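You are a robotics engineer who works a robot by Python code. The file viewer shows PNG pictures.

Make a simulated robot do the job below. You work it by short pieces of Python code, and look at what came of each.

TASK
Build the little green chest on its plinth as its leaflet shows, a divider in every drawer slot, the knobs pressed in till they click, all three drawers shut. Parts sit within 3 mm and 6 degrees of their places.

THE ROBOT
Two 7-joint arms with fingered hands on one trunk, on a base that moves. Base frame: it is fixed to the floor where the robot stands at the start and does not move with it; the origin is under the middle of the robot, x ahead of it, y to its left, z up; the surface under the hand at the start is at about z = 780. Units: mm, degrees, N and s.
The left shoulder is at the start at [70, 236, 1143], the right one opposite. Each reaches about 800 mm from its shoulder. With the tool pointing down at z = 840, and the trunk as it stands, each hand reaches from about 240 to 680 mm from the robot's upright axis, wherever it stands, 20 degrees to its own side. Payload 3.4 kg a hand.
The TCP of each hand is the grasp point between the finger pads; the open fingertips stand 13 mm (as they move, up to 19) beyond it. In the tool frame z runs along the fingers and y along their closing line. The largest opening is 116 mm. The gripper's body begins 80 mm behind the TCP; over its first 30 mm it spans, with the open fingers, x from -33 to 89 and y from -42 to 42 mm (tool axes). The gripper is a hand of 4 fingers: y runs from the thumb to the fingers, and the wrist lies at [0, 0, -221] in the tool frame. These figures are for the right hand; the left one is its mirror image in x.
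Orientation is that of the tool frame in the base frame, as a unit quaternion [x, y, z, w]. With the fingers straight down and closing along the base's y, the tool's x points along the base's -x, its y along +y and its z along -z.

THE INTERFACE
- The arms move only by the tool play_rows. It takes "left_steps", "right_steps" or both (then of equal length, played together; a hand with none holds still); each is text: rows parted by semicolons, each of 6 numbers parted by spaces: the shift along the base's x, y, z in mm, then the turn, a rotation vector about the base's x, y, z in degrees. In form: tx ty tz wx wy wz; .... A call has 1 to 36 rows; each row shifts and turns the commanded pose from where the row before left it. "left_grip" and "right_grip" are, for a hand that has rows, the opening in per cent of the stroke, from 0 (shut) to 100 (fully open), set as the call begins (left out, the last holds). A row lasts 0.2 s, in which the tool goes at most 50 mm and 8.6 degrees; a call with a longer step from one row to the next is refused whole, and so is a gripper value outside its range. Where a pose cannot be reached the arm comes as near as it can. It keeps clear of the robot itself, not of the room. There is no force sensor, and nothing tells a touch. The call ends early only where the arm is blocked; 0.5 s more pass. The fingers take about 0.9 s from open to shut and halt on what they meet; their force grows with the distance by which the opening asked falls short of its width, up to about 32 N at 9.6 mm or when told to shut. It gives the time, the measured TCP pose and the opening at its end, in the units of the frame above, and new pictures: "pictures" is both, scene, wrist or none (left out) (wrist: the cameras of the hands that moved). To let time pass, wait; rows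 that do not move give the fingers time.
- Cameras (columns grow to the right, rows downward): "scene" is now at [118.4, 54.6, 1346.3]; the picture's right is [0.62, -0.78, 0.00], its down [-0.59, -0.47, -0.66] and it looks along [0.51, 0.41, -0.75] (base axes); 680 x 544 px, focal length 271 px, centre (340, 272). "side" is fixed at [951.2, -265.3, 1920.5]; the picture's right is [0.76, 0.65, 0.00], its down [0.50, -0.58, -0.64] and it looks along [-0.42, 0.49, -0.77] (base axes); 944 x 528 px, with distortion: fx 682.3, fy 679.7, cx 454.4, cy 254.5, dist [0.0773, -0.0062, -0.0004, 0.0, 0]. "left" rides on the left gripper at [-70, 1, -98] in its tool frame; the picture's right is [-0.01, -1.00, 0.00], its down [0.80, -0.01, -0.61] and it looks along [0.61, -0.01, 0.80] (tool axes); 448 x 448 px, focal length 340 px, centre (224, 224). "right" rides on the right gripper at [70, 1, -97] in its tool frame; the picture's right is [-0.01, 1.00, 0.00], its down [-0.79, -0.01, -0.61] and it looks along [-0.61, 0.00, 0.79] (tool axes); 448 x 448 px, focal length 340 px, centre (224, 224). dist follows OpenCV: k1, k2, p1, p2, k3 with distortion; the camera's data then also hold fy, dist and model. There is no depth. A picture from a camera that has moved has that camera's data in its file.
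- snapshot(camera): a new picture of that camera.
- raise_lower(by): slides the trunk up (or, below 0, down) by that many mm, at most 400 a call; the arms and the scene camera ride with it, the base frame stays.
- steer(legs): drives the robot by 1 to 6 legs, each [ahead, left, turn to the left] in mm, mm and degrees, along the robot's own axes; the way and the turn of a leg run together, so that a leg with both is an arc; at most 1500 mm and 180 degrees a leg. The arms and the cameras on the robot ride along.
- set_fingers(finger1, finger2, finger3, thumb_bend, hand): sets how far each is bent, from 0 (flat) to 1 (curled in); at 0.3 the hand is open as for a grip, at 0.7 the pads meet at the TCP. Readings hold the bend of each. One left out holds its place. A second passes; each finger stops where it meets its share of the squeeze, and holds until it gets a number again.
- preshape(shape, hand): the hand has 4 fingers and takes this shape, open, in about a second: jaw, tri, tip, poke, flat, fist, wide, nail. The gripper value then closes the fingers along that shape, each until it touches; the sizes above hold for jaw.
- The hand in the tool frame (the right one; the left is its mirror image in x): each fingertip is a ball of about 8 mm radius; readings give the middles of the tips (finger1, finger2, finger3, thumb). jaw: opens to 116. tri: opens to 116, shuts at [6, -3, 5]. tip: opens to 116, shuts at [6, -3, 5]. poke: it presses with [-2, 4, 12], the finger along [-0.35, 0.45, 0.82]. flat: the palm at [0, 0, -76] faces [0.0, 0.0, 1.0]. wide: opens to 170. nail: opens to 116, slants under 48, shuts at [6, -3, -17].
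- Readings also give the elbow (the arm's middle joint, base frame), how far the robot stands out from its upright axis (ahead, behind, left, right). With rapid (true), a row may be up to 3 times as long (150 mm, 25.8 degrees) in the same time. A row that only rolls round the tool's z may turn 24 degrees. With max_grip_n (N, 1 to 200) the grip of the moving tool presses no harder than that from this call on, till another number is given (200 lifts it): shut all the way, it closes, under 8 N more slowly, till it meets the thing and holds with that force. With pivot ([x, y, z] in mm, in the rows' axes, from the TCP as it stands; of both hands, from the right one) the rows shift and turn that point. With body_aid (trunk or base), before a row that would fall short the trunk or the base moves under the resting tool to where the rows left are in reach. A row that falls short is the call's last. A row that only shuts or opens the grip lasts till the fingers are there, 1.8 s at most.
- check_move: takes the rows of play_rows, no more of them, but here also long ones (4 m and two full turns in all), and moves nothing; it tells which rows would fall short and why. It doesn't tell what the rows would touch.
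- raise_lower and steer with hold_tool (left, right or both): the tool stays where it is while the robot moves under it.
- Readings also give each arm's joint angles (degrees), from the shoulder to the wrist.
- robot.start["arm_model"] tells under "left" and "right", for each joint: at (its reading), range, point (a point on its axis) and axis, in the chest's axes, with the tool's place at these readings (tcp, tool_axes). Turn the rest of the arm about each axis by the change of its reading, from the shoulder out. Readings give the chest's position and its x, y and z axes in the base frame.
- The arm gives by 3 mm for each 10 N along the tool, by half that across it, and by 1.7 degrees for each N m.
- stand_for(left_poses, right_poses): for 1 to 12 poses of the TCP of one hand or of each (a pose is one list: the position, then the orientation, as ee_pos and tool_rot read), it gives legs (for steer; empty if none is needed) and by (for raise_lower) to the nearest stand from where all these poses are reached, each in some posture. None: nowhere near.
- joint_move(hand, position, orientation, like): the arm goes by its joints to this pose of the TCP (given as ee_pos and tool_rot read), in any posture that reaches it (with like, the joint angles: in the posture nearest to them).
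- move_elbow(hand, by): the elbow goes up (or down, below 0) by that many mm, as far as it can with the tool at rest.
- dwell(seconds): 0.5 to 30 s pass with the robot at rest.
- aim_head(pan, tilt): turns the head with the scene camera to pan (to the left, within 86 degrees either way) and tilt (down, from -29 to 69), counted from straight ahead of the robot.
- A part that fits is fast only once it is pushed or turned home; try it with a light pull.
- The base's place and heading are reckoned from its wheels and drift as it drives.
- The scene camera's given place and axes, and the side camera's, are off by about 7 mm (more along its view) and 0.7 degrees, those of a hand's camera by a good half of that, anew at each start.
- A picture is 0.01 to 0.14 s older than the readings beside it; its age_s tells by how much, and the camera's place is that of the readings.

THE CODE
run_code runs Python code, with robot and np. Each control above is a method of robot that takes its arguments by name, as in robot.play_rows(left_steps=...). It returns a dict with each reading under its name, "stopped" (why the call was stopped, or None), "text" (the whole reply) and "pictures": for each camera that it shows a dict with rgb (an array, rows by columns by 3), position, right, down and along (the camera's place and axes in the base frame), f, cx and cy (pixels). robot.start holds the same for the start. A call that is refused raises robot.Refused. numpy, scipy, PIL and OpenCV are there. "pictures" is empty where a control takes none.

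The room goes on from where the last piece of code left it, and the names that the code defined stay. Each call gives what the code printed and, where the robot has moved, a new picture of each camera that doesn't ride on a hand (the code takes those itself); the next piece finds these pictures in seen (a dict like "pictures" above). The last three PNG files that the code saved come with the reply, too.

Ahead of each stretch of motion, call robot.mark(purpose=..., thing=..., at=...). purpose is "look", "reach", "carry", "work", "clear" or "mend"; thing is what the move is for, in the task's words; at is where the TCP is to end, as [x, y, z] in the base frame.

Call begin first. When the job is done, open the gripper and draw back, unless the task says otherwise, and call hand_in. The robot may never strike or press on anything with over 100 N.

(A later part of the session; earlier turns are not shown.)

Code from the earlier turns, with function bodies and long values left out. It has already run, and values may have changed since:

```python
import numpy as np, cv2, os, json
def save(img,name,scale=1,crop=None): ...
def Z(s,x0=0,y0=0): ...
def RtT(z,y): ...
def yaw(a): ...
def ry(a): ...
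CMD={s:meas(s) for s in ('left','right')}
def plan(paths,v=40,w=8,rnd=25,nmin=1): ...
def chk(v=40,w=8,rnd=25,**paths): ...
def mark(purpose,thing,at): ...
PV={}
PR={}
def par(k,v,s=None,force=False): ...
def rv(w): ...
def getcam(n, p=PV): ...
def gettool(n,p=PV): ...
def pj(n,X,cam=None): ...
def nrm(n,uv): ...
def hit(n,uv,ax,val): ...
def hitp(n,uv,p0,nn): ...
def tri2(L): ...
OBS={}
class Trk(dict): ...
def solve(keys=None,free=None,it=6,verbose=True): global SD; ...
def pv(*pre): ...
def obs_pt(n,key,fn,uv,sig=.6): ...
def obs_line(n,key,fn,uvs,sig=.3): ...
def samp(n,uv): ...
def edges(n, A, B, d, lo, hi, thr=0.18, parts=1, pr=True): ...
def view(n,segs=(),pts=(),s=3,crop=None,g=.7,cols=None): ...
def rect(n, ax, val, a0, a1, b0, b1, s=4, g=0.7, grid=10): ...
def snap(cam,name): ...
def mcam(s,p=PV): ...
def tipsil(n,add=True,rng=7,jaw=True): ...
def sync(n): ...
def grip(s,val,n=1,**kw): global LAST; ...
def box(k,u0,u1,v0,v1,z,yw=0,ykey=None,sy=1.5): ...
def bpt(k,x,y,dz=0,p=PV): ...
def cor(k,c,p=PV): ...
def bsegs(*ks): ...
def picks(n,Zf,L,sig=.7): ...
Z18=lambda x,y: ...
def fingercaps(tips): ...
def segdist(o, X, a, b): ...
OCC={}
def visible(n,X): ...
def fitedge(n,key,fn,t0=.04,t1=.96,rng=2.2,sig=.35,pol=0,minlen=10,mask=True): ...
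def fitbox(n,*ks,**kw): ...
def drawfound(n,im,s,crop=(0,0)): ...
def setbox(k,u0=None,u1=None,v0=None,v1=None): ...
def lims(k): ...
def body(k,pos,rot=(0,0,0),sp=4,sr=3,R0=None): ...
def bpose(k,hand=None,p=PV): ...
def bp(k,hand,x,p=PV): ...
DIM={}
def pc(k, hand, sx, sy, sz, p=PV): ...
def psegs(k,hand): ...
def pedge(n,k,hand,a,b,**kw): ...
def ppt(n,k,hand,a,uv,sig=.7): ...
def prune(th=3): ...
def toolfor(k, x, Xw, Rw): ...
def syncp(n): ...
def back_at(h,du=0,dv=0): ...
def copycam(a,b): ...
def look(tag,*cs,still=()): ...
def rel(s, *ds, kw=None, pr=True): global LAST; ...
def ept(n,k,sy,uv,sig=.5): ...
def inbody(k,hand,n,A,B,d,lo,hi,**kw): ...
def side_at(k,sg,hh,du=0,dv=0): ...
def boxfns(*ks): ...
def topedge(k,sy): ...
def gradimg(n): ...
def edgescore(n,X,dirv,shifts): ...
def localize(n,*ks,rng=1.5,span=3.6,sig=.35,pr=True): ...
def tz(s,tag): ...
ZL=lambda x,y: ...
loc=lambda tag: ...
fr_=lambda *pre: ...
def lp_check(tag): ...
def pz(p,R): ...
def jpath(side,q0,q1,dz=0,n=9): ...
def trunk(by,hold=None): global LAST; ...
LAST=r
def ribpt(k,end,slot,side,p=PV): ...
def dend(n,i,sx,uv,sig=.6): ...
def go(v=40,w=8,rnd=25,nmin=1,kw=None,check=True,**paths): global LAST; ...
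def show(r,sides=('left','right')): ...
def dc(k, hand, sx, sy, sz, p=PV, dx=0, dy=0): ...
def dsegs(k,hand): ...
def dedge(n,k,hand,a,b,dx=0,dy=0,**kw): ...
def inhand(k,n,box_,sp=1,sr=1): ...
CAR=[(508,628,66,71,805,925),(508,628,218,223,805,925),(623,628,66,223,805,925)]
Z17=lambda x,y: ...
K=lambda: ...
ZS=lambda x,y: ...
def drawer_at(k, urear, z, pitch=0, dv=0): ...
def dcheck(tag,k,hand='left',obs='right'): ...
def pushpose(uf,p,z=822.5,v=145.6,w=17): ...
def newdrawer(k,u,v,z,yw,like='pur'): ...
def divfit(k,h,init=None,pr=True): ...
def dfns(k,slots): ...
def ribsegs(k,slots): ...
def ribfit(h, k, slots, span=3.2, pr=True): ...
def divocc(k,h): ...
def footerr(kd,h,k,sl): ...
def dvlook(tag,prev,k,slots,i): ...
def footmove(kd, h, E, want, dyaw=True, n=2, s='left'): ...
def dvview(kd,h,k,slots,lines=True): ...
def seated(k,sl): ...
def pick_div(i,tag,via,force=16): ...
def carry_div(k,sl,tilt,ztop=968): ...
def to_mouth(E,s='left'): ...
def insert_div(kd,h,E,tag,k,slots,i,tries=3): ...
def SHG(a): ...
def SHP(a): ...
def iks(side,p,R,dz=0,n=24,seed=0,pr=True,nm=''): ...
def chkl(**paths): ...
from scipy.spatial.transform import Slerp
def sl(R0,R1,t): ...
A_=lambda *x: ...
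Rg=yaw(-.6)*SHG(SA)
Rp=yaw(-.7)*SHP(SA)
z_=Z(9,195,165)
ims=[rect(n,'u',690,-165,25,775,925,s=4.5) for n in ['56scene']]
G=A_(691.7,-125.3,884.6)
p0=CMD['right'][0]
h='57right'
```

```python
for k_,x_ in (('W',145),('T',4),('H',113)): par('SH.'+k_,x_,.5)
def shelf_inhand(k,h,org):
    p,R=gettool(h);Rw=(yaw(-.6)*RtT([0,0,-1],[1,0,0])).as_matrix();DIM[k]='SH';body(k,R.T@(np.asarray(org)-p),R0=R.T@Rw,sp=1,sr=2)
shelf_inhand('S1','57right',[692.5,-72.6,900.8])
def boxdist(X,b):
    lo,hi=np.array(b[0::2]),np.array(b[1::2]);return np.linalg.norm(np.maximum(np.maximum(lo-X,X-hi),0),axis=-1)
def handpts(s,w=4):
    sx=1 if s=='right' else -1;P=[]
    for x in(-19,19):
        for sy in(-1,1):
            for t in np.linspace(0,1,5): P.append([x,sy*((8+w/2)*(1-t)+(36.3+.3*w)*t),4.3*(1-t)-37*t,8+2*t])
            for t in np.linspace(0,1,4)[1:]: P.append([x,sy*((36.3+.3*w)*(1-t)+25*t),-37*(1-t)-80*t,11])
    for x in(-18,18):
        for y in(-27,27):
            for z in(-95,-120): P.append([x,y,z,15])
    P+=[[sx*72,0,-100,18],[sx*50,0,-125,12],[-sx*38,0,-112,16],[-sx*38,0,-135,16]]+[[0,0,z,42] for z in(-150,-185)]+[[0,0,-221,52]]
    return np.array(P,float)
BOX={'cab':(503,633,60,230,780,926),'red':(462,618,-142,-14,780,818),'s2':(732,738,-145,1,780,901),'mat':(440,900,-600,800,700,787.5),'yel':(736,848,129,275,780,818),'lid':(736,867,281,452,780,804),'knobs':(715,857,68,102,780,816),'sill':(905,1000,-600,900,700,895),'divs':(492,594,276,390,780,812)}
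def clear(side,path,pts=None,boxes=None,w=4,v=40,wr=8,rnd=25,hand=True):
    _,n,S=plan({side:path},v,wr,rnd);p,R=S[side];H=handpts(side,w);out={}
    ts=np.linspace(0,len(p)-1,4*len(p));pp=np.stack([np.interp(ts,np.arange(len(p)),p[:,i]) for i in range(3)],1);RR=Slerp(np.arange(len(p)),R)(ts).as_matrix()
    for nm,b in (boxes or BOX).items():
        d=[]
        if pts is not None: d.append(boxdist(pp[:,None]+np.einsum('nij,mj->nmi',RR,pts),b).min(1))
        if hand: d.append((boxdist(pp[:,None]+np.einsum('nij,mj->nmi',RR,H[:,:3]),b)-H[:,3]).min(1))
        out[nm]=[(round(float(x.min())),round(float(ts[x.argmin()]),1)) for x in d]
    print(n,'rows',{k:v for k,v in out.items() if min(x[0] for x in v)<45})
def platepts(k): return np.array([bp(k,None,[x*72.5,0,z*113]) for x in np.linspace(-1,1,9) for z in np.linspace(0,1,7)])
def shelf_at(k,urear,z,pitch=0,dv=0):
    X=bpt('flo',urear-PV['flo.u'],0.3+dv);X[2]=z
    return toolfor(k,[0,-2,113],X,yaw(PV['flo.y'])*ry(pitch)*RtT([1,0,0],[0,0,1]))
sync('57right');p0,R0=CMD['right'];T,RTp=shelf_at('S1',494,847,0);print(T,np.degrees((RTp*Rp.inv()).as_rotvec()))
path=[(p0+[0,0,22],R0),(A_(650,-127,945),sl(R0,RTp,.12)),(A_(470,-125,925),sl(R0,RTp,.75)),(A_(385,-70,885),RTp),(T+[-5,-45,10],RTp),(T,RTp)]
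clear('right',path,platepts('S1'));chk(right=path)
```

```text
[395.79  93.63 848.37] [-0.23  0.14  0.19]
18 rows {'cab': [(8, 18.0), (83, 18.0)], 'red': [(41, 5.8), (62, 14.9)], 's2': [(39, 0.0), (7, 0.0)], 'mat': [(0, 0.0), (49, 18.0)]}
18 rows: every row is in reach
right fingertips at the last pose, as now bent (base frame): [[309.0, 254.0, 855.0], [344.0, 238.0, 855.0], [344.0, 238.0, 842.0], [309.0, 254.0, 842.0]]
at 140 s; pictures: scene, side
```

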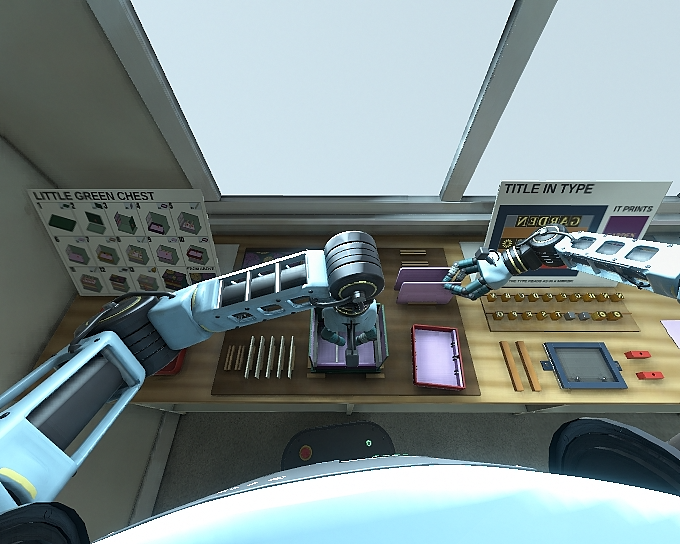

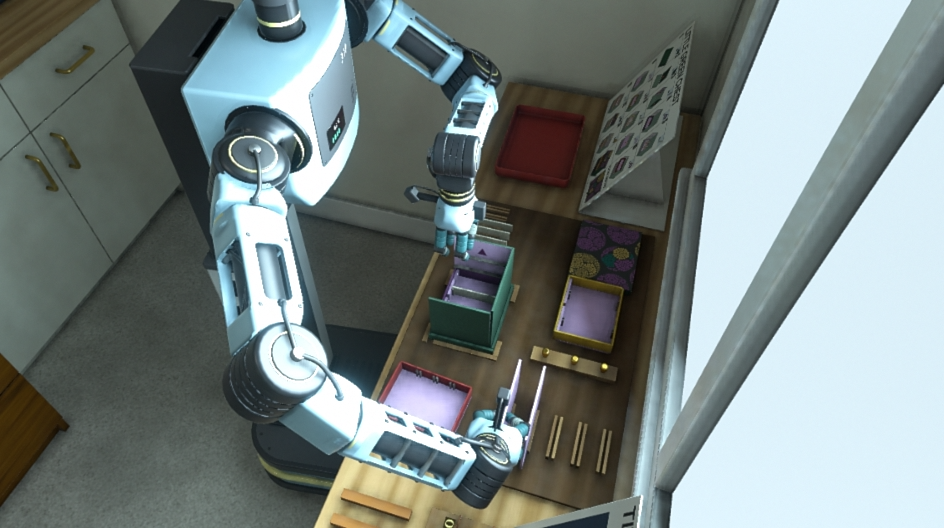

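```python
mark('carry','shelf',T)
go(right=[(p0+[0,0,18],R0)],v=9)
path[0]=(p0+[0,0,36],R0)
go(right=path,v=36,w=6.5)
look('58','right','left','scene')
save(np.hstack([view('58left',psegs('S1','58right'),s=2),view('58right',psegs('S1','58right')+bsegs('flo','P2'),s=2)]),'a.png')
```

```text
right [ 692.9 -125.6  903.4] err [1.6 0.6 0.1] rot [-0.2  0.  -0.1] w 0.5 q [  72   71 -109   79  -36   54  163] 
right [394.7  92.1 848.5] err [-1.  -1.5  0.1] rot [ 0.4  0.1 -0.2] w 1.1 q [   7   41 -114   89   73   83  -48]
at 147 s; pictures: scene, side, a.png
```

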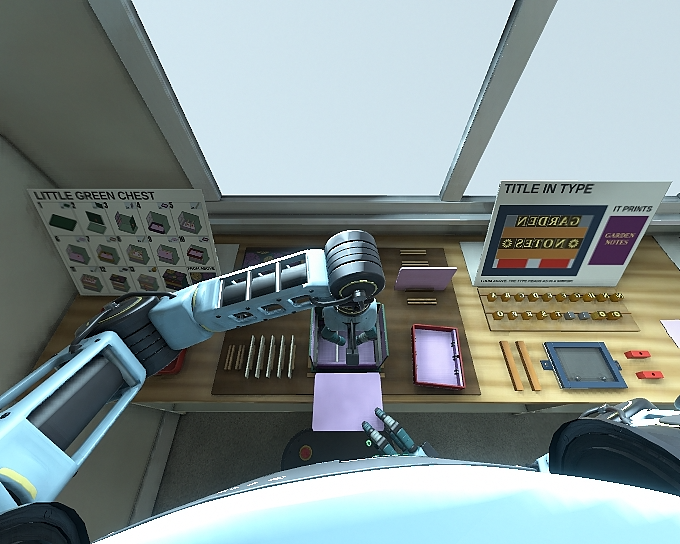

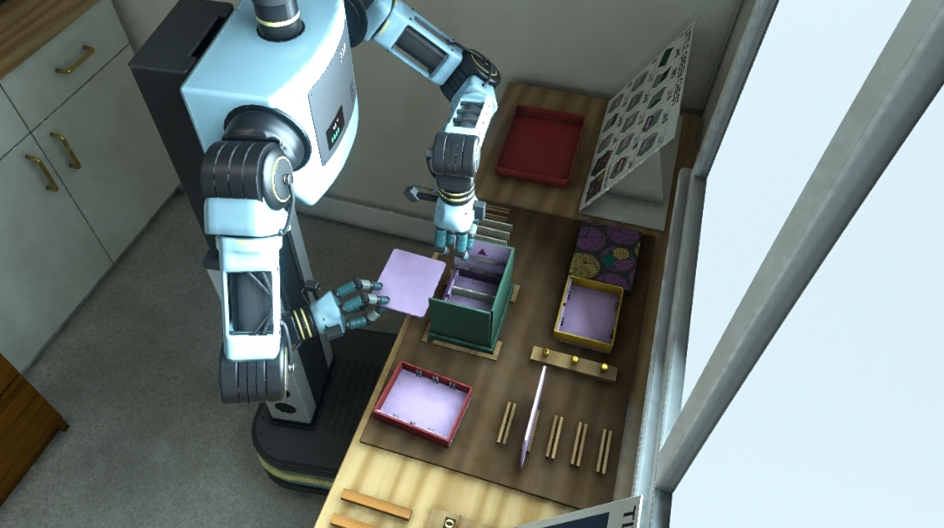

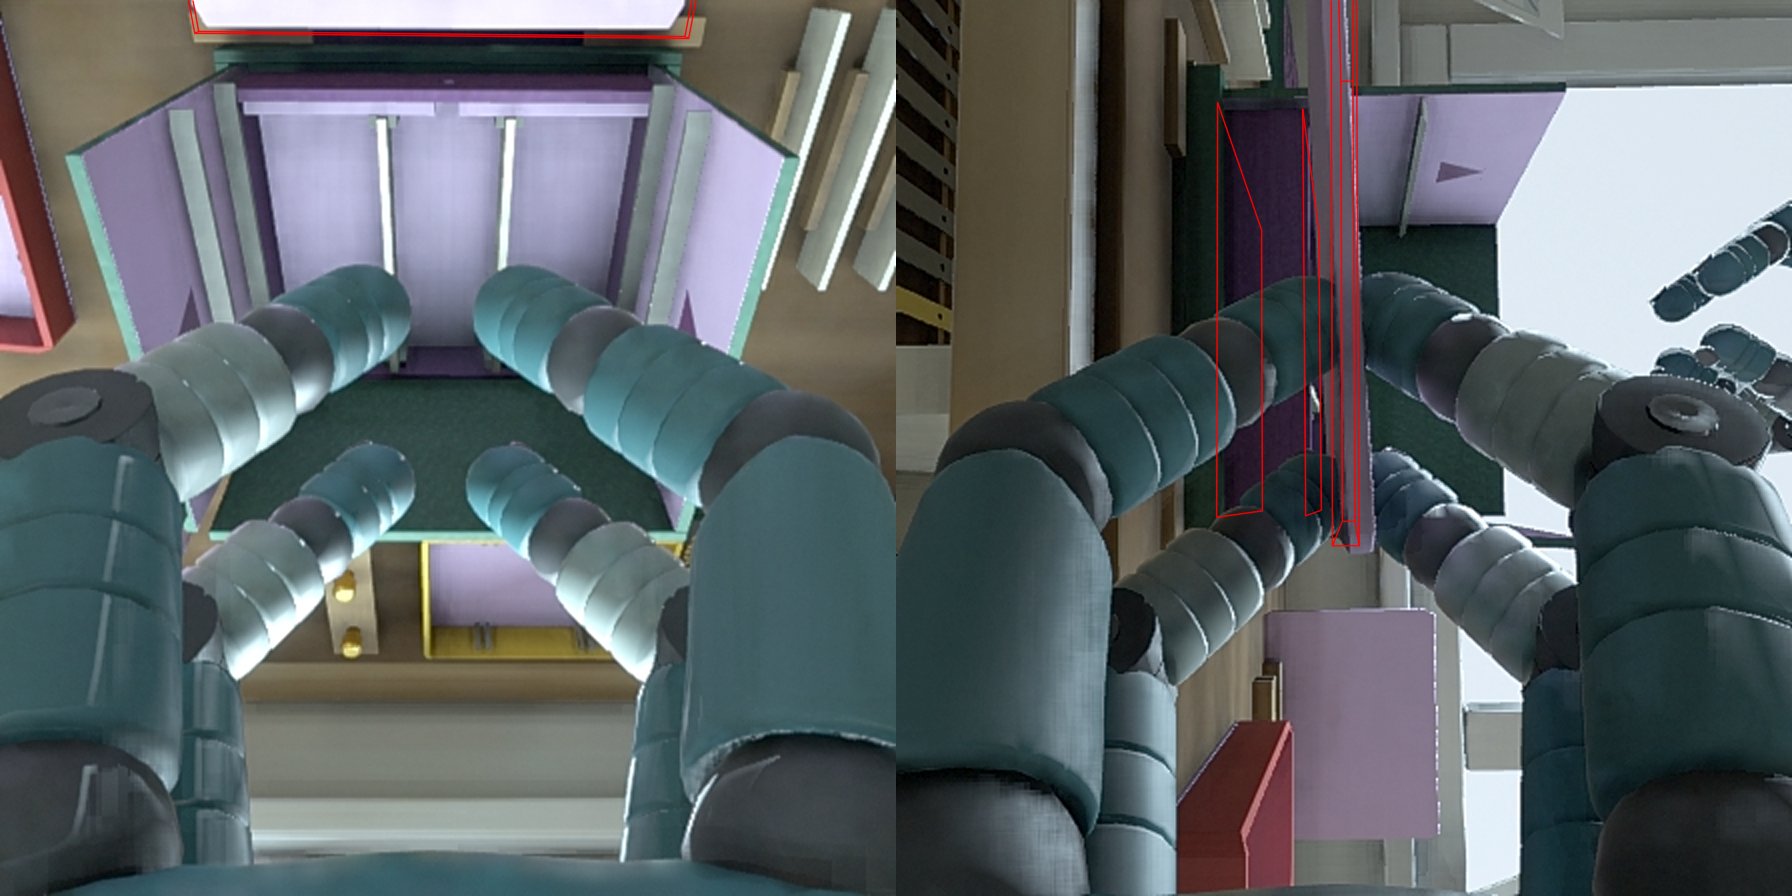

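```python
h='58right';n='58left'
save(np.hstack([view(h,s=6,crop=(180,0,260,150),g=.6),view(h,s=6,crop=(190,140,270,290),g=.55),view(n,s=5,crop=(85,0,175,90),g=.8),view(n,s=5,crop=(280,0,370,90),g=.8)][:2]),'a.png')
save(np.hstack([view(n,s=8,crop=(80,0,180,90),g=.8),view(n,s=8,crop=(280,0,380,90),g=.8)]),'b.png')
print(LAST['right_fingertips']);print(CAR);pv('RP.','LP.','BK.','SP.','flo.')
print([k for k in PV if k.startswith(('led','LG','lg'))])
```

```text
[[19.3, 6.6, 4.0], [-18.8, 6.6, 4.4], [-19.2, -6.1, 4.7], [19.3, -6.2, 3.7]]
[(508, 628, 66, 71, 805, 925), (508, 628, 218, 223, 805, 925), (623, 628, 66, 223, 805, 925)]
RP.p0=564.36  RP.r0=0.57  RP.p1=68.31  RP.r1=-0.01  RP.p2=925.69  RP.r2=0.41
LP.p0=565.54  LP.r0=0.39  LP.p1=221.24  LP.r1=0.07  LP.p2=925.38  LP.r2=-0.08
BK.p0=625.39  BK.r0=-0.13  BK.p1=144.26  BK.r1=0.15  BK.p2=924.89  BK.r2=0.10
SP.W=115.56  SP.H=136.00  SP.T=3.96
flo.u=564.81  flo.v=144.78  flo.a=57.42  flo.b=72.89  flo.z=803.50  flo.y=-0.73
['LG.y', 'LG.z']
at 147 s; pictures: a.png, b.png
```

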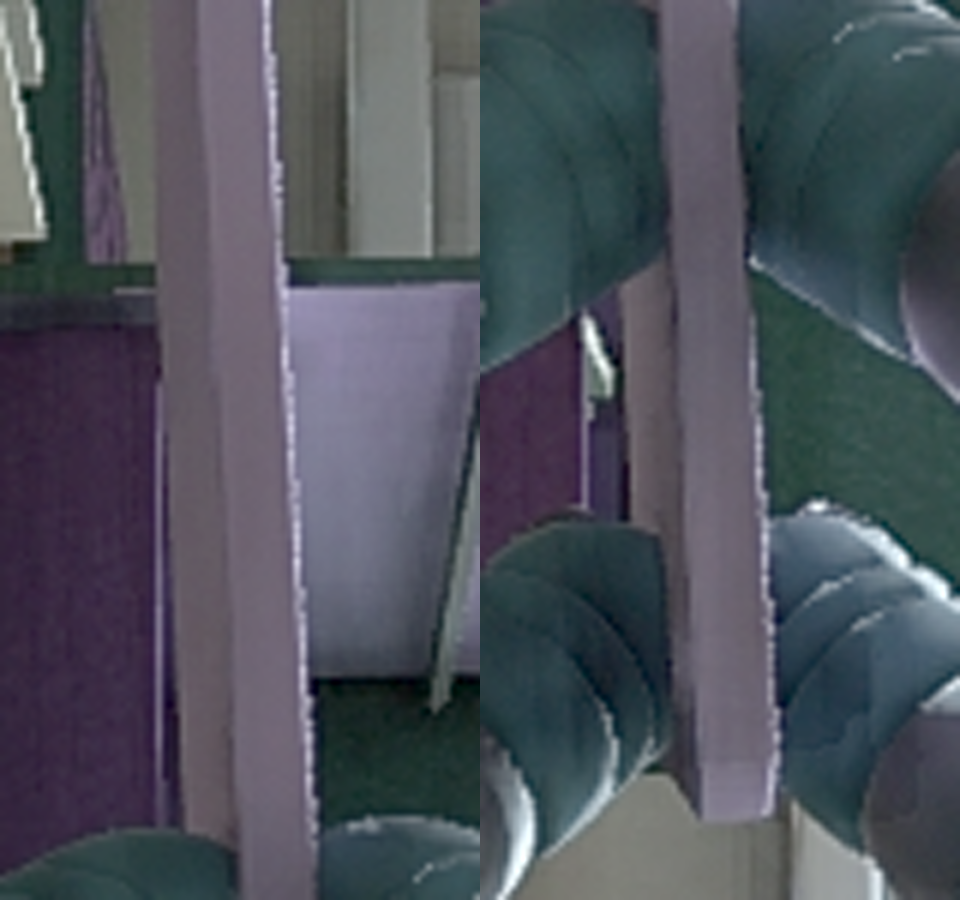

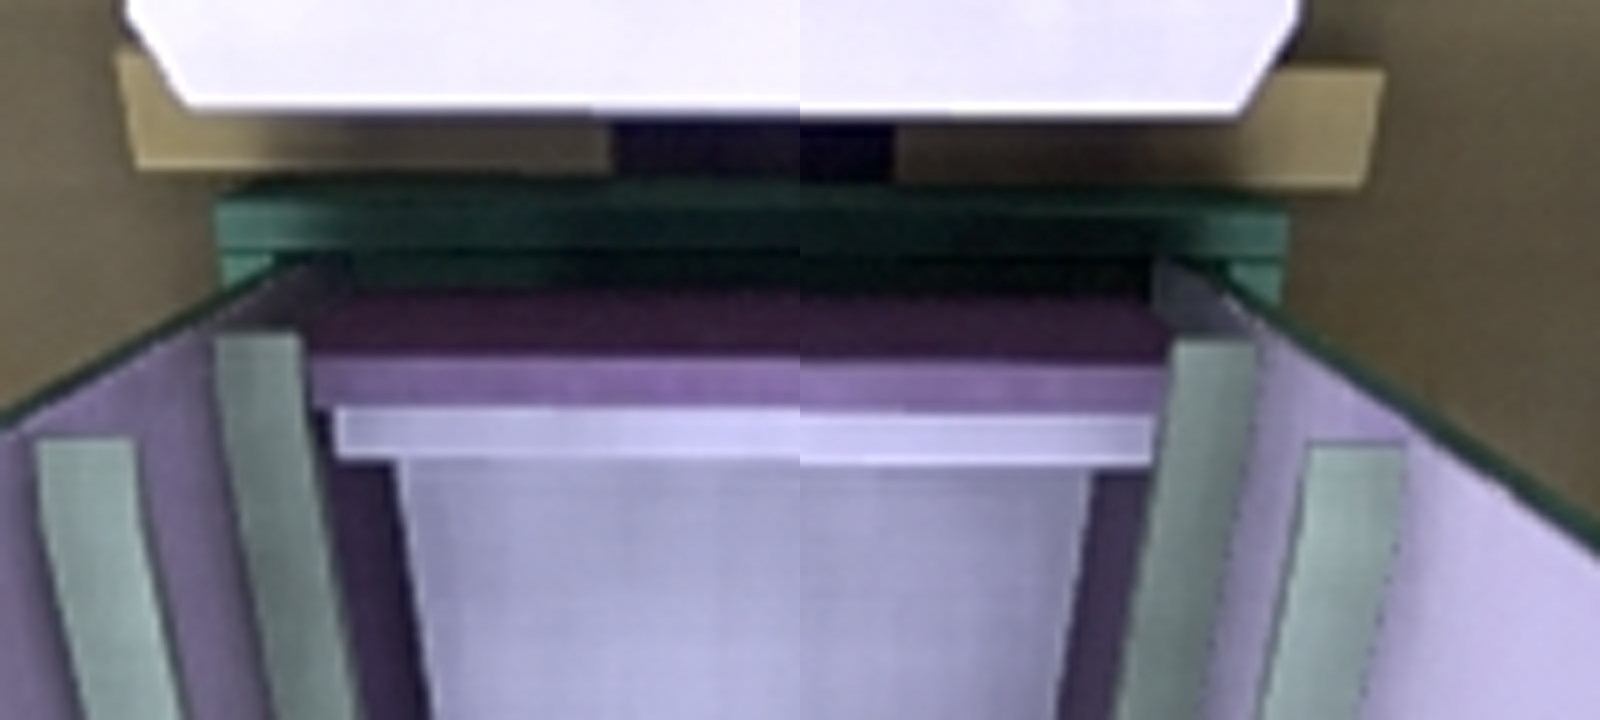

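```python
def panel_edges(*ks):
    F={}
    for k in ks:
        for sy in(-1,1):
            F[f'{k}top{sy}']=lambda p,k=k,sy=sy:(pc(k,None,1,sy,0,p),pc(k,None,-1,sy,0,p))
    return F
print(bpose('RP')[1].round(2),bpose('LP')[1].round(2),bpose('BK')[1].round(2));pv('LG.')
OCC[n]=[]
localize(n,'flo:f','out:f',panel_edges('RP','LP','BK'))
za,zb=Z(8,80,0),Z(8,280,0)
for nm,pt,z in (('lowR in',za(302,333),837.5),('lowR out',za(214,333),837.5),('lowL in',zb(1173-800,340),837.5),('lowL out',zb(1256-800,342),837.5),('upR in',za(135,439),876.3),('upR out',za(36,439),876.3),('upL in',zb(1311-800,448),876.3),('upL out',zb(1406-800,449),876.3),
    ('shR',za(125,12),846),('shR2',za(188,108),846),('shL',zb(1300-800,22),840),('shL2',zb(1240-800,116),840)):
    print(nm,hit(n,pt,'z',z))
# shelf in hand
k='S1';PR[k+'.p1']=(PV[k+'.p1'],4)
for i in range(3): PR[f'{k}.r{i}']=(0,6 if i!=1 else 1)
PR[k+'.p0']=(PV[k+'.p0'],1);PR[k+'.p2']=(PV[k+'.p2'],1)
z1,z2=Z(6,180,0),Z(6,190,140)
L=lambda a,b:(lambda p:(pc('S1','58right',*a,p=p),pc('S1','58right',*b,p=p)))
obs_line(h,'S1(ft',L((-1,1,0),(1,1,0)),[z1(272,10),z1(320,880),z2(779-480,740)],.7)
obs_line(h,'S1(fb',L((-1,-1,0),(1,-1,0)),[z1(198,10),z1(240,880),z2(700-480,740)],.7)
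obs_line(h,'S1(rb',L((-1,-1,1),(1,-1,1)),[z1(160,300),z1(184,820),z2(632-480,510)],.7)
solve([q for q in OBS if q[0]==h and q[1].startswith('S1(')],fr_('S1.'))
print(bpose('S1')[0],[round(PV[f'S1.r{i}'],2) for i in range(3)])
for a in ((-1,-1,0),(1,-1,0),(-1,-1,1),(1,-1,1)): print(a,pc('S1',h,*a))
print(gettool(h)[0])
save(np.hstack([drawfound(n,view(n,psegs('S1',h),s=2),2),view(h,psegs('S1',h)+psegs('LP',None)+psegs('BK',None)+bsegs('flo','P2'),s=2)]),'a.png')
```

```text
[[ 1.   -0.01  0.  ]
 [-0.01 -1.    0.01]
 [ 0.   -0.01 -1.  ]] [[ 1.   -0.01 -0.  ]
 [-0.01 -1.    0.01]
 [-0.   -0.01 -1.  ]] [[-0.01 -1.   -0.  ]
 [-1.    0.01 -0.  ]
 [ 0.    0.   -1.  ]]
LG.y=-8.82  LG.z=49.30
58left ['flo:f', 'out:f', 'RPtop1', 'LPtop-1', 'LPtop1', 'BKtop-1', 'BKtop1'] rms 1.84 shift [ 1.2   0.53 -1.02] [537.36 144.41 985.15]
lowR in [508.48  78.2  837.5 ]
lowR out [508.43  71.16 837.5 ]
lowL in [509.85 212.32 837.5 ]
lowL out [510.04 219.03 837.5 ]
upR in [508.42  76.14 876.3 ]
upR out [508.37  69.33 876.3 ]
upL in [509.89 212.48 876.3 ]
upL out [510.   219.08 876.3 ]
shR [486.15  71.81 846.  ]
shR2 [492.13  75.05 846.  ]
shL [488.16 217.33 840.  ]
shL2 [494.16 214.01 840.  ]
rms 0.25 n 3 bad: []
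[50.07 -0.05 24.58] [np.float64(4.27), np.float64(-0.03), np.float64(0.14)]
(-1, -1, 0) [378.98  73.08 849.23]
(1, -1, 0) [380.96 217.95 843.39]
(-1, -1, 1) [491.76  71.27 842.36]
(1, -1, 1) [493.74 216.13 836.52]
[394.76  91.78 848.05]
at 147 s; pictures: a.png
```

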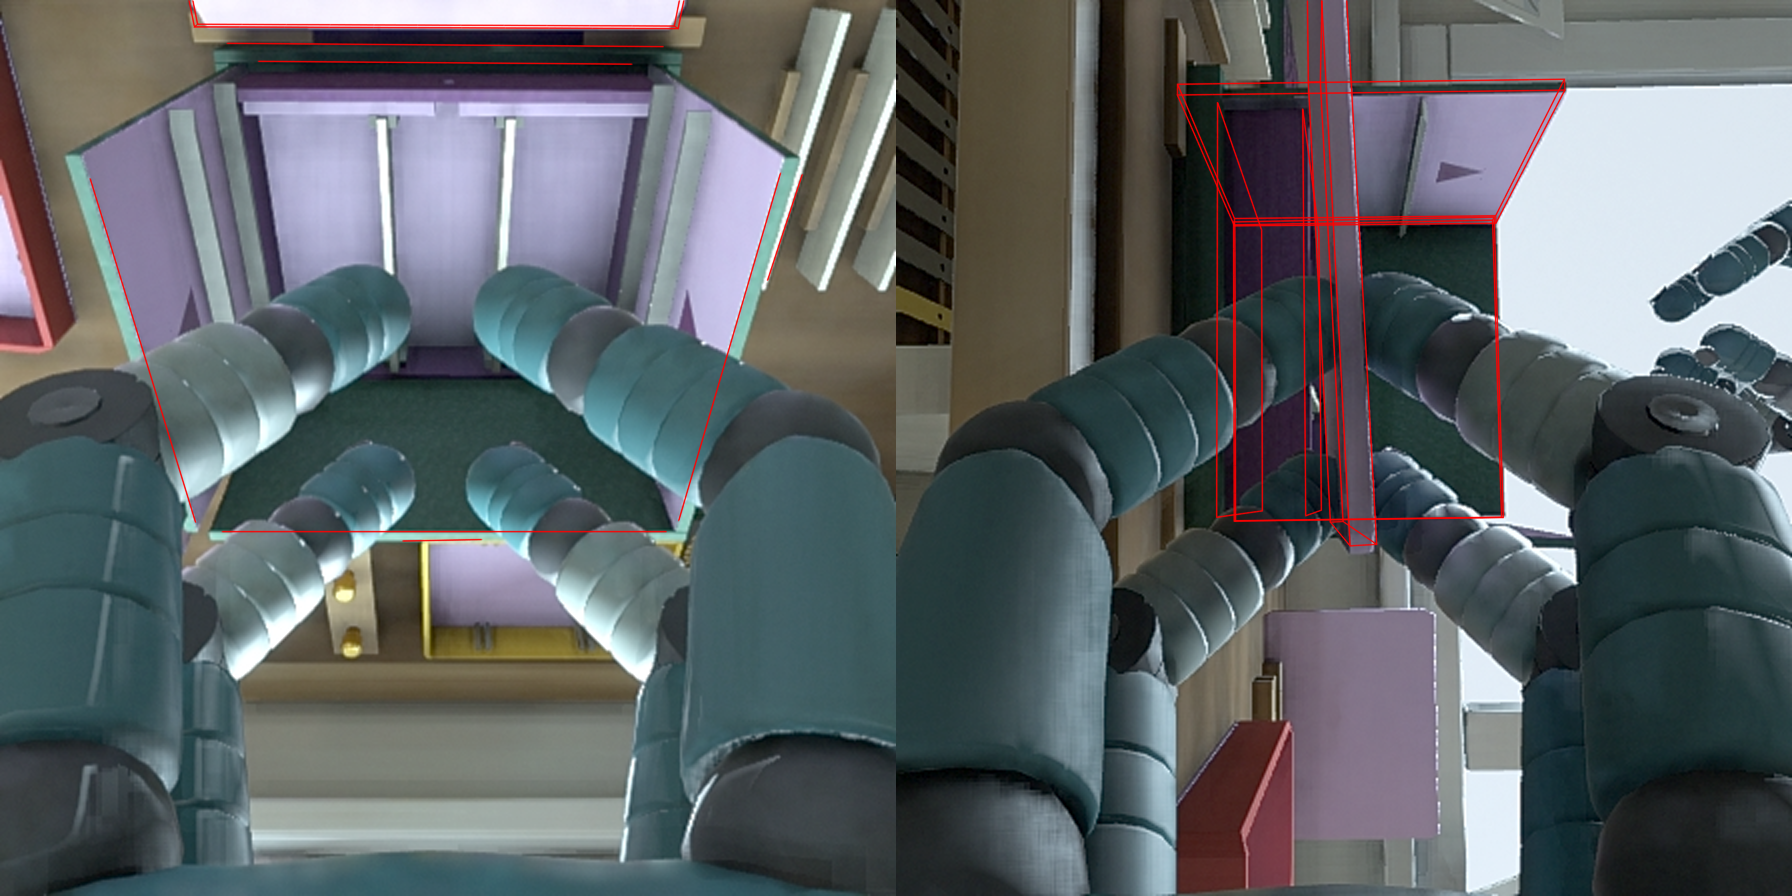

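```python
sync(h);T,RT1=shelf_at('S1',503,840.8,3.5,-1.5);T2,_=shelf_at('S1',513,840.5,3.5,-1.5);print(CMD['right'][0],T,T2)
mark('carry','shelf',T2)
go(right=[(T,RT1),(T2,RT1)],v=7,w=1.2,rnd=4)
def shlook(tag,k='S1',obs='58left'):
    look(tag,'right','left',still={'left':obs});h=tag+'right';n=tag+'left';OCC[h]=[];OCC[n]=[]
    for a in ((-1,-1,0),(1,-1,0),(-1,-1,1),(1,-1,1)): print(a,pc(k,h,*a))
    return h,n
h,n=shlook('59')
save(np.hstack([view(n,psegs('S1',h),s=2),view(h,psegs('S1',h)+bsegs('P2'),s=2)]),'a.png')
save(np.hstack([view(n,s=8,crop=(80,0,180,90),g=.8),view(n,s=8,crop=(280,0,380,90),g=.8)]),'b.png')
```

```text
[394.76  91.78 848.05] [405.05  92.06 847.28] [415.05  91.93 846.98]
right [414.8  92.2 846.2] err [-0.2  0.3 -0.8] rot [-0.4 -0.3 -0.2] w 1.0 q [   9   40 -113   88   72   83  -45] 
(-1, -1, 0) [398.48  74.05 846.71]
(1, -1, 0) [400.51 219.03 845.71]
(-1, -1, 1) [511.27  72.42 840.05]
(1, -1, 1) [513.3  217.41 839.05]
at 148 s; pictures: scene, side, a.png, b.png
```

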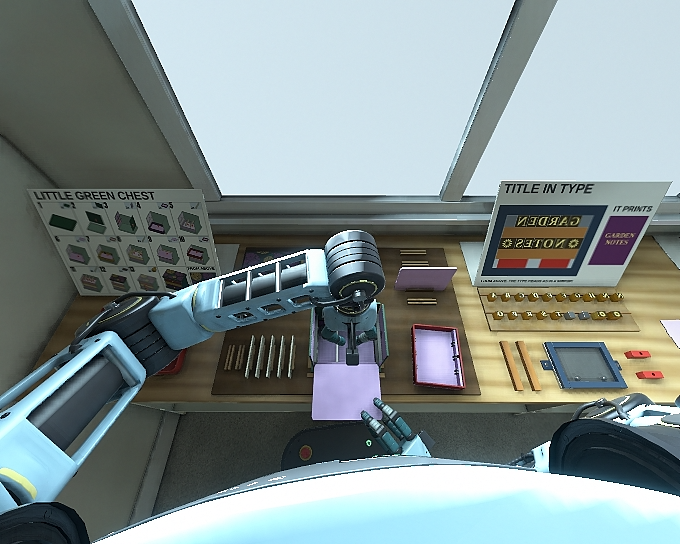

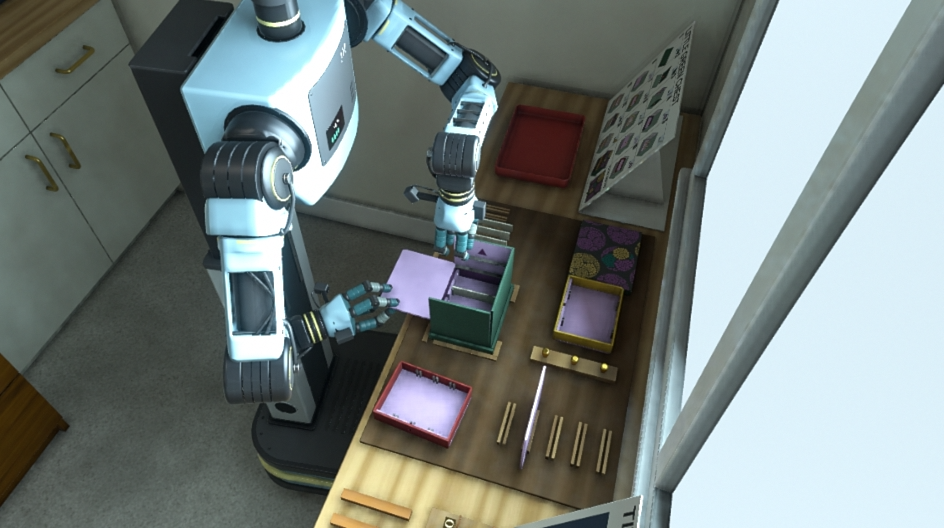

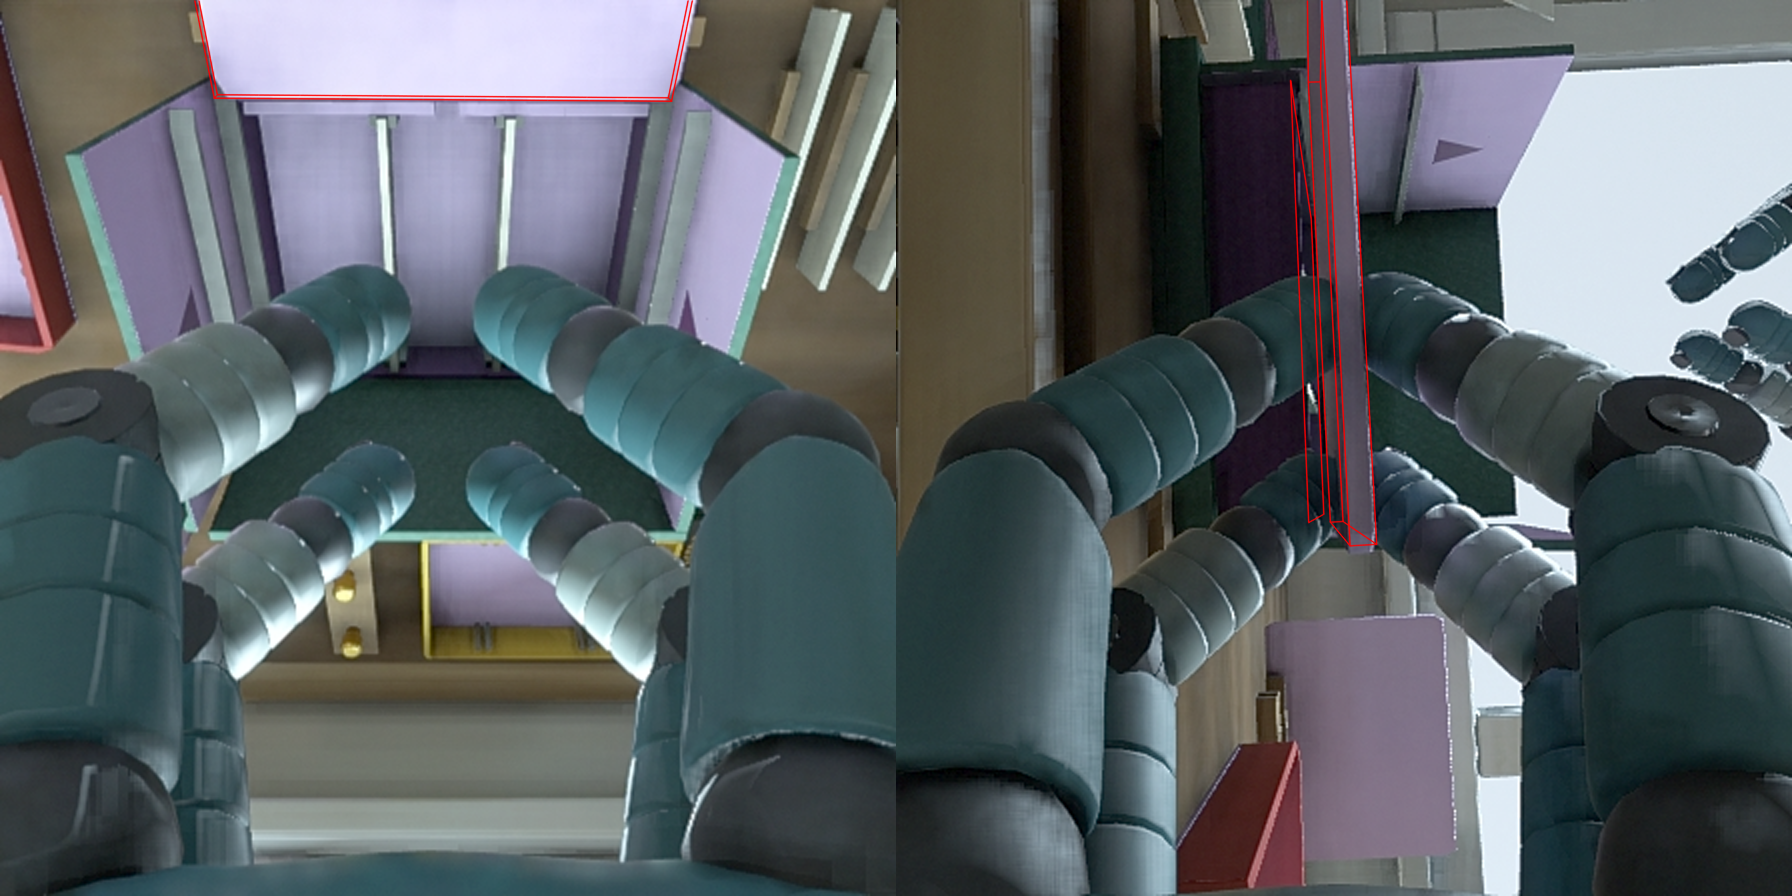

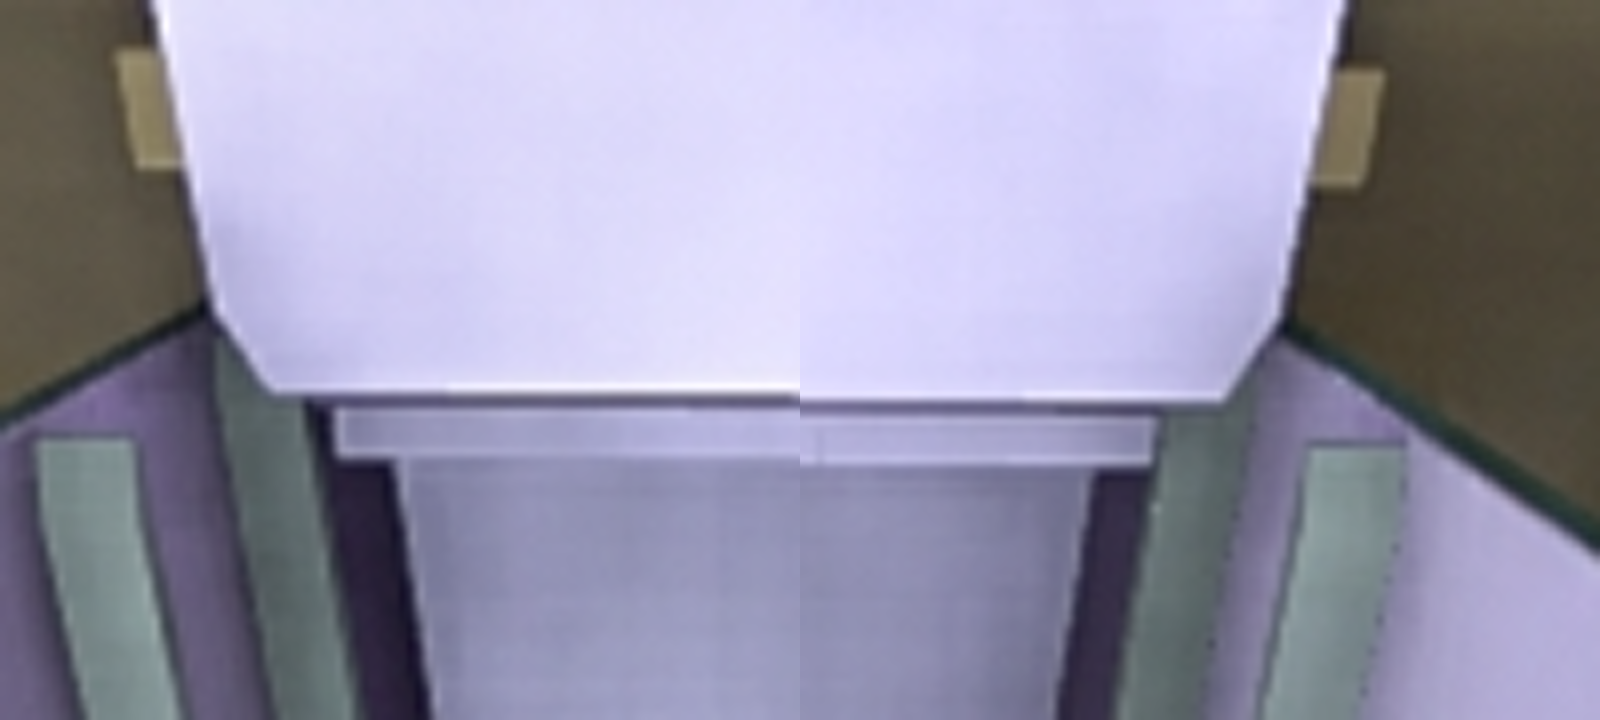

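```python
def shgap(n,urear,zs,zl,pitch=3.5):
    # side edges of the shelf's top face, and the panels' inner faces along the ledges
    f=lambda u:zs+(urear-u)*np.tan(np.radians(pitch))
    u0,u1=490,min(urear-8,560)
    edges(n,[u0,72.5-(u0-509)*.0127,f(u0)],[u1,72.5-(u1-509)*.0127,f(u1)],[0,1,0],-4,4,thr=.3)
    edges(n,[u0,217.7-(u0-509)*.0127,f(u0)],[u1,217.7-(u1-509)*.0127,f(u1)],[0,1,0],-4,4,thr=.3)
    edges(n,[urear,100,zs],[urear+.4,130,zs],[1,0,0],-5,5,thr=.4)
shgap(n,513,843.6,837.5)
mark('work','shelf',CMD['right'][0]+[66,-1.2,0])
rel('right',(5,-.4,.3),(9,-.2,0),(9,-.1,0),(5,-.05,0))
h,n=shlook('60');shgap(n,541,843.8,837.5)
save(np.hstack([view(n,psegs('S1',h),s=2),view(h,psegs('S1',h)+bsegs('P2'),s=2)]),'a.png')
save(np.hstack([view(n,s=8,crop=(70,10,170,120),g=.8),view(n,s=8,crop=(280,10,380,120),g=.8)]),'b.png')
```

```text
59left [497.5  72.6 844.5] 0.91(+11.9)
59left [497.5 217.8 844.5] 0.84(-12.9)
59left [513.2 115.  843.6] -1.19(-13.6) -0.23(+10.3)
right [443.1  93.2 846. ] err [ 0.1  2.  -1.3] rot [-0.4 -0.4 -0.1] w 1.0 q [  11   42 -111   88   73   80  -43] 
(-1, -1, 0) [427.22  73.74 846.24]
(1, -1, 0) [429.3  218.73 845.48]
(-1, -1, 1) [540.03  72.09 839.85]
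(1, -1, 1) [542.1  217.08 839.09]
60left [511.5  72.5 845.6] 1.02(+12.2)
60left [511.5 217.7 845.6] 0.49(-10.2)
60left [541.2 115.  843.8] -0.88(-7.3)
at 149 s; pictures: scene, side, a.png, b.png
```

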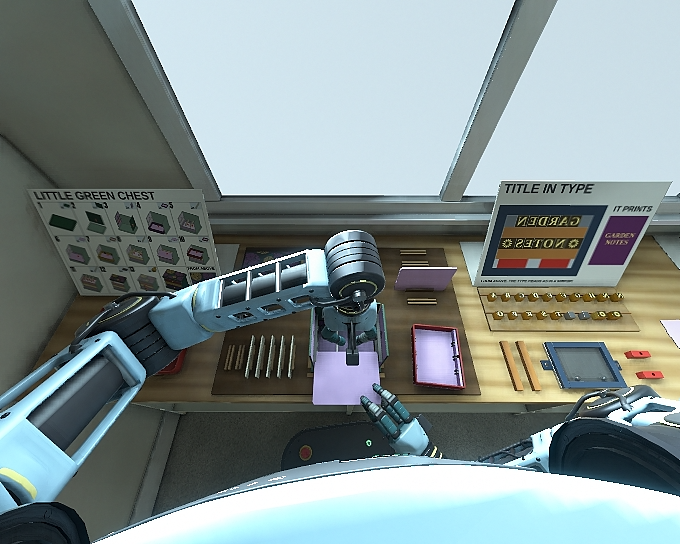

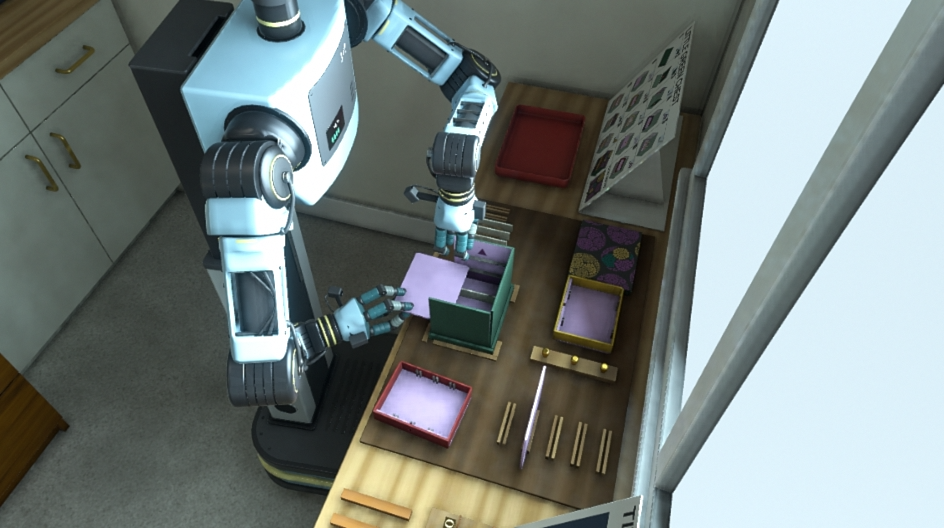

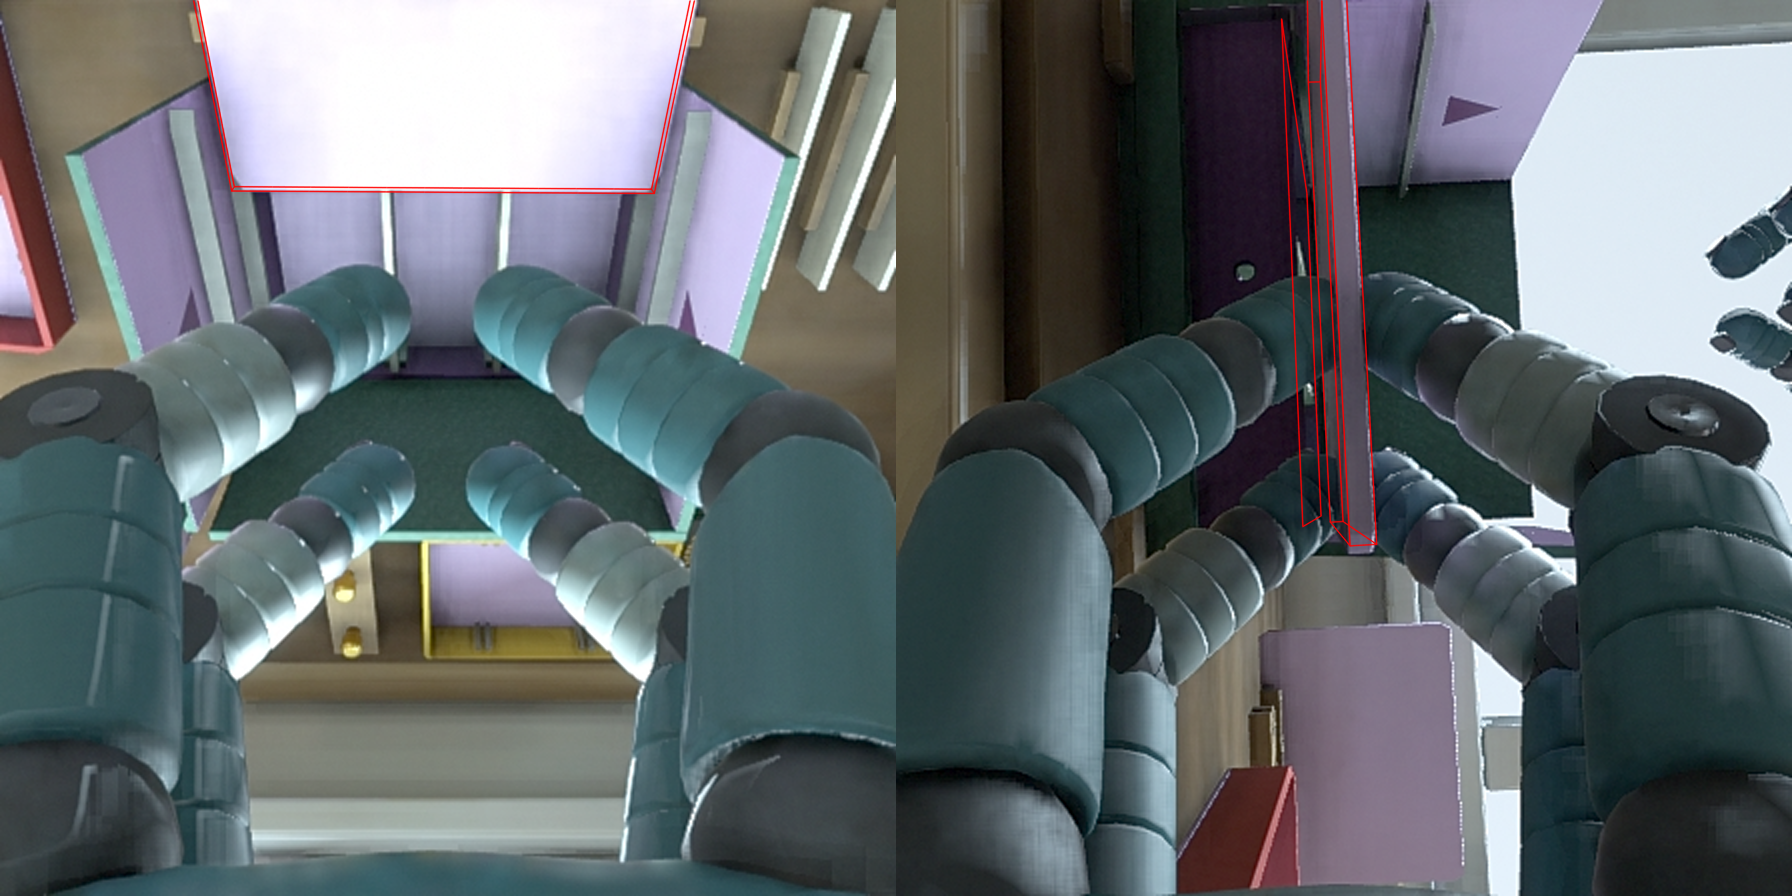

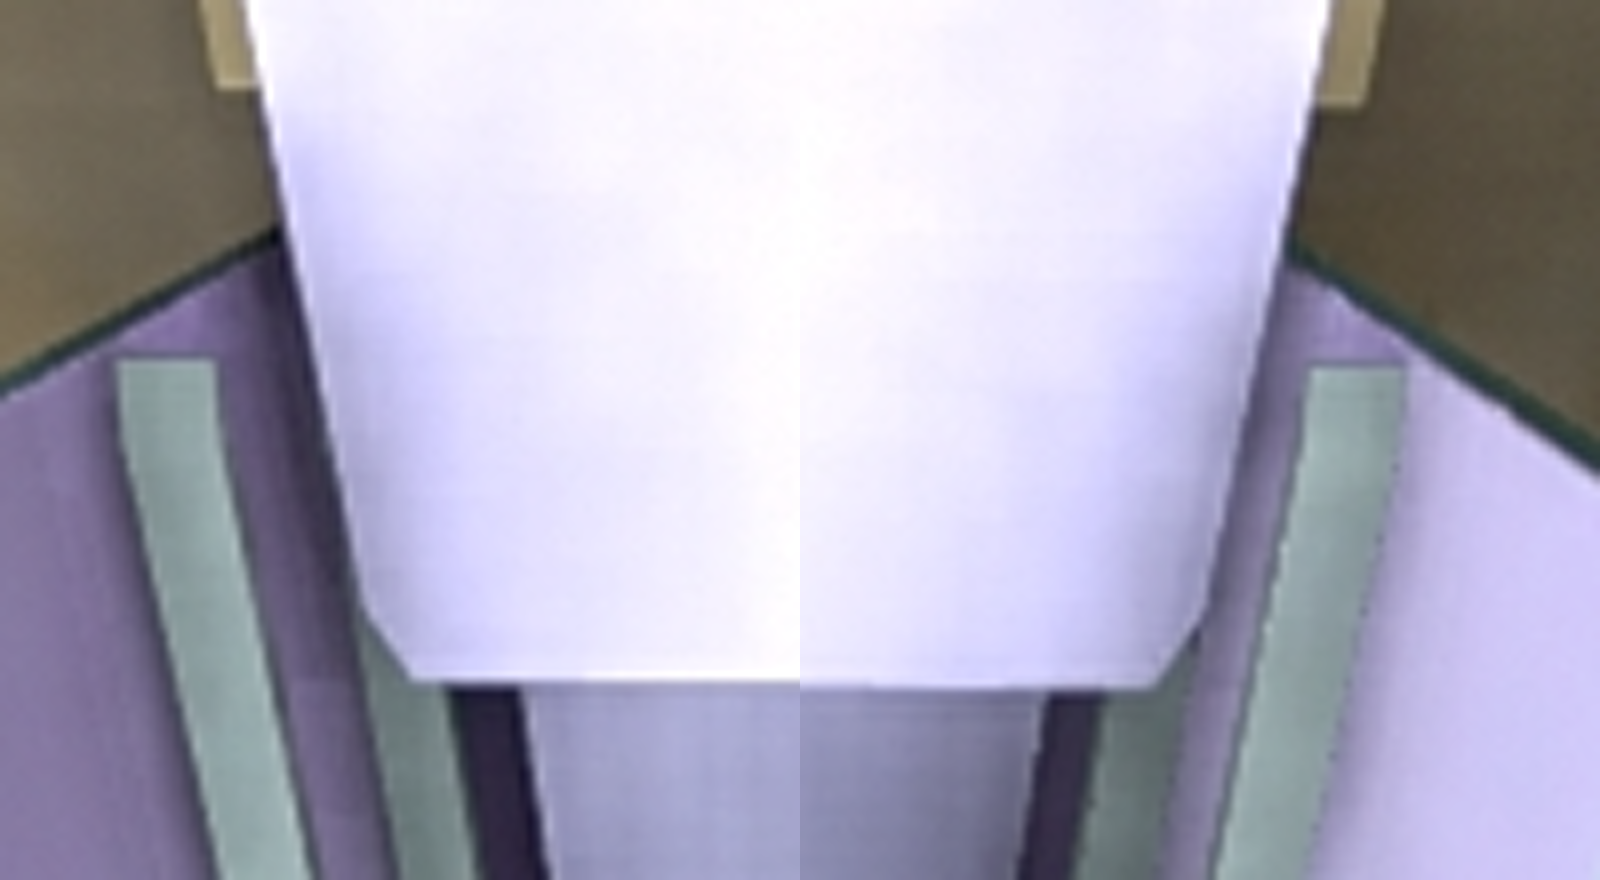

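```python
rel('right',(5,-.5,0),(10,-.4,0),(10,-.2,-.3),(9,-.1,-.7),(4,-.05,-.8))
h,n=shlook('61');shgap(n,579,842.2,837.5);p=gettool(h)[0];print(p)
save(np.hstack([view(n,psegs('S1',h),s=2),view(h,psegs('S1',h)+bsegs('P2'),s=2)]),'a.png')
```

```text
right [480.7  92.  844.5] err [-0.4  2.  -1. ] rot [-0.4 -0.4 -0.1] w 1.0 q [  16   43 -111   88   75   77  -40] 
(-1, -1, 0) [465.09  73.02 845.3 ]
(1, -1, 0) [466.91 218.01 844.49]
(-1, -1, 1) [577.91  71.57 839.04]
(1, -1, 1) [579.73 216.56 838.22]
61left [525.   72.3 845.5] 0.12(+7.0)
61left [525.  217.5 845.5] -0.28(-9.9)
61left [579.2 115.  842.2] -3.71(-0.5) -1.32(-0.4) 3.41(-0.3)
[480.85  91.77 844.86]
at 151 s; pictures: scene, side, a.png
```

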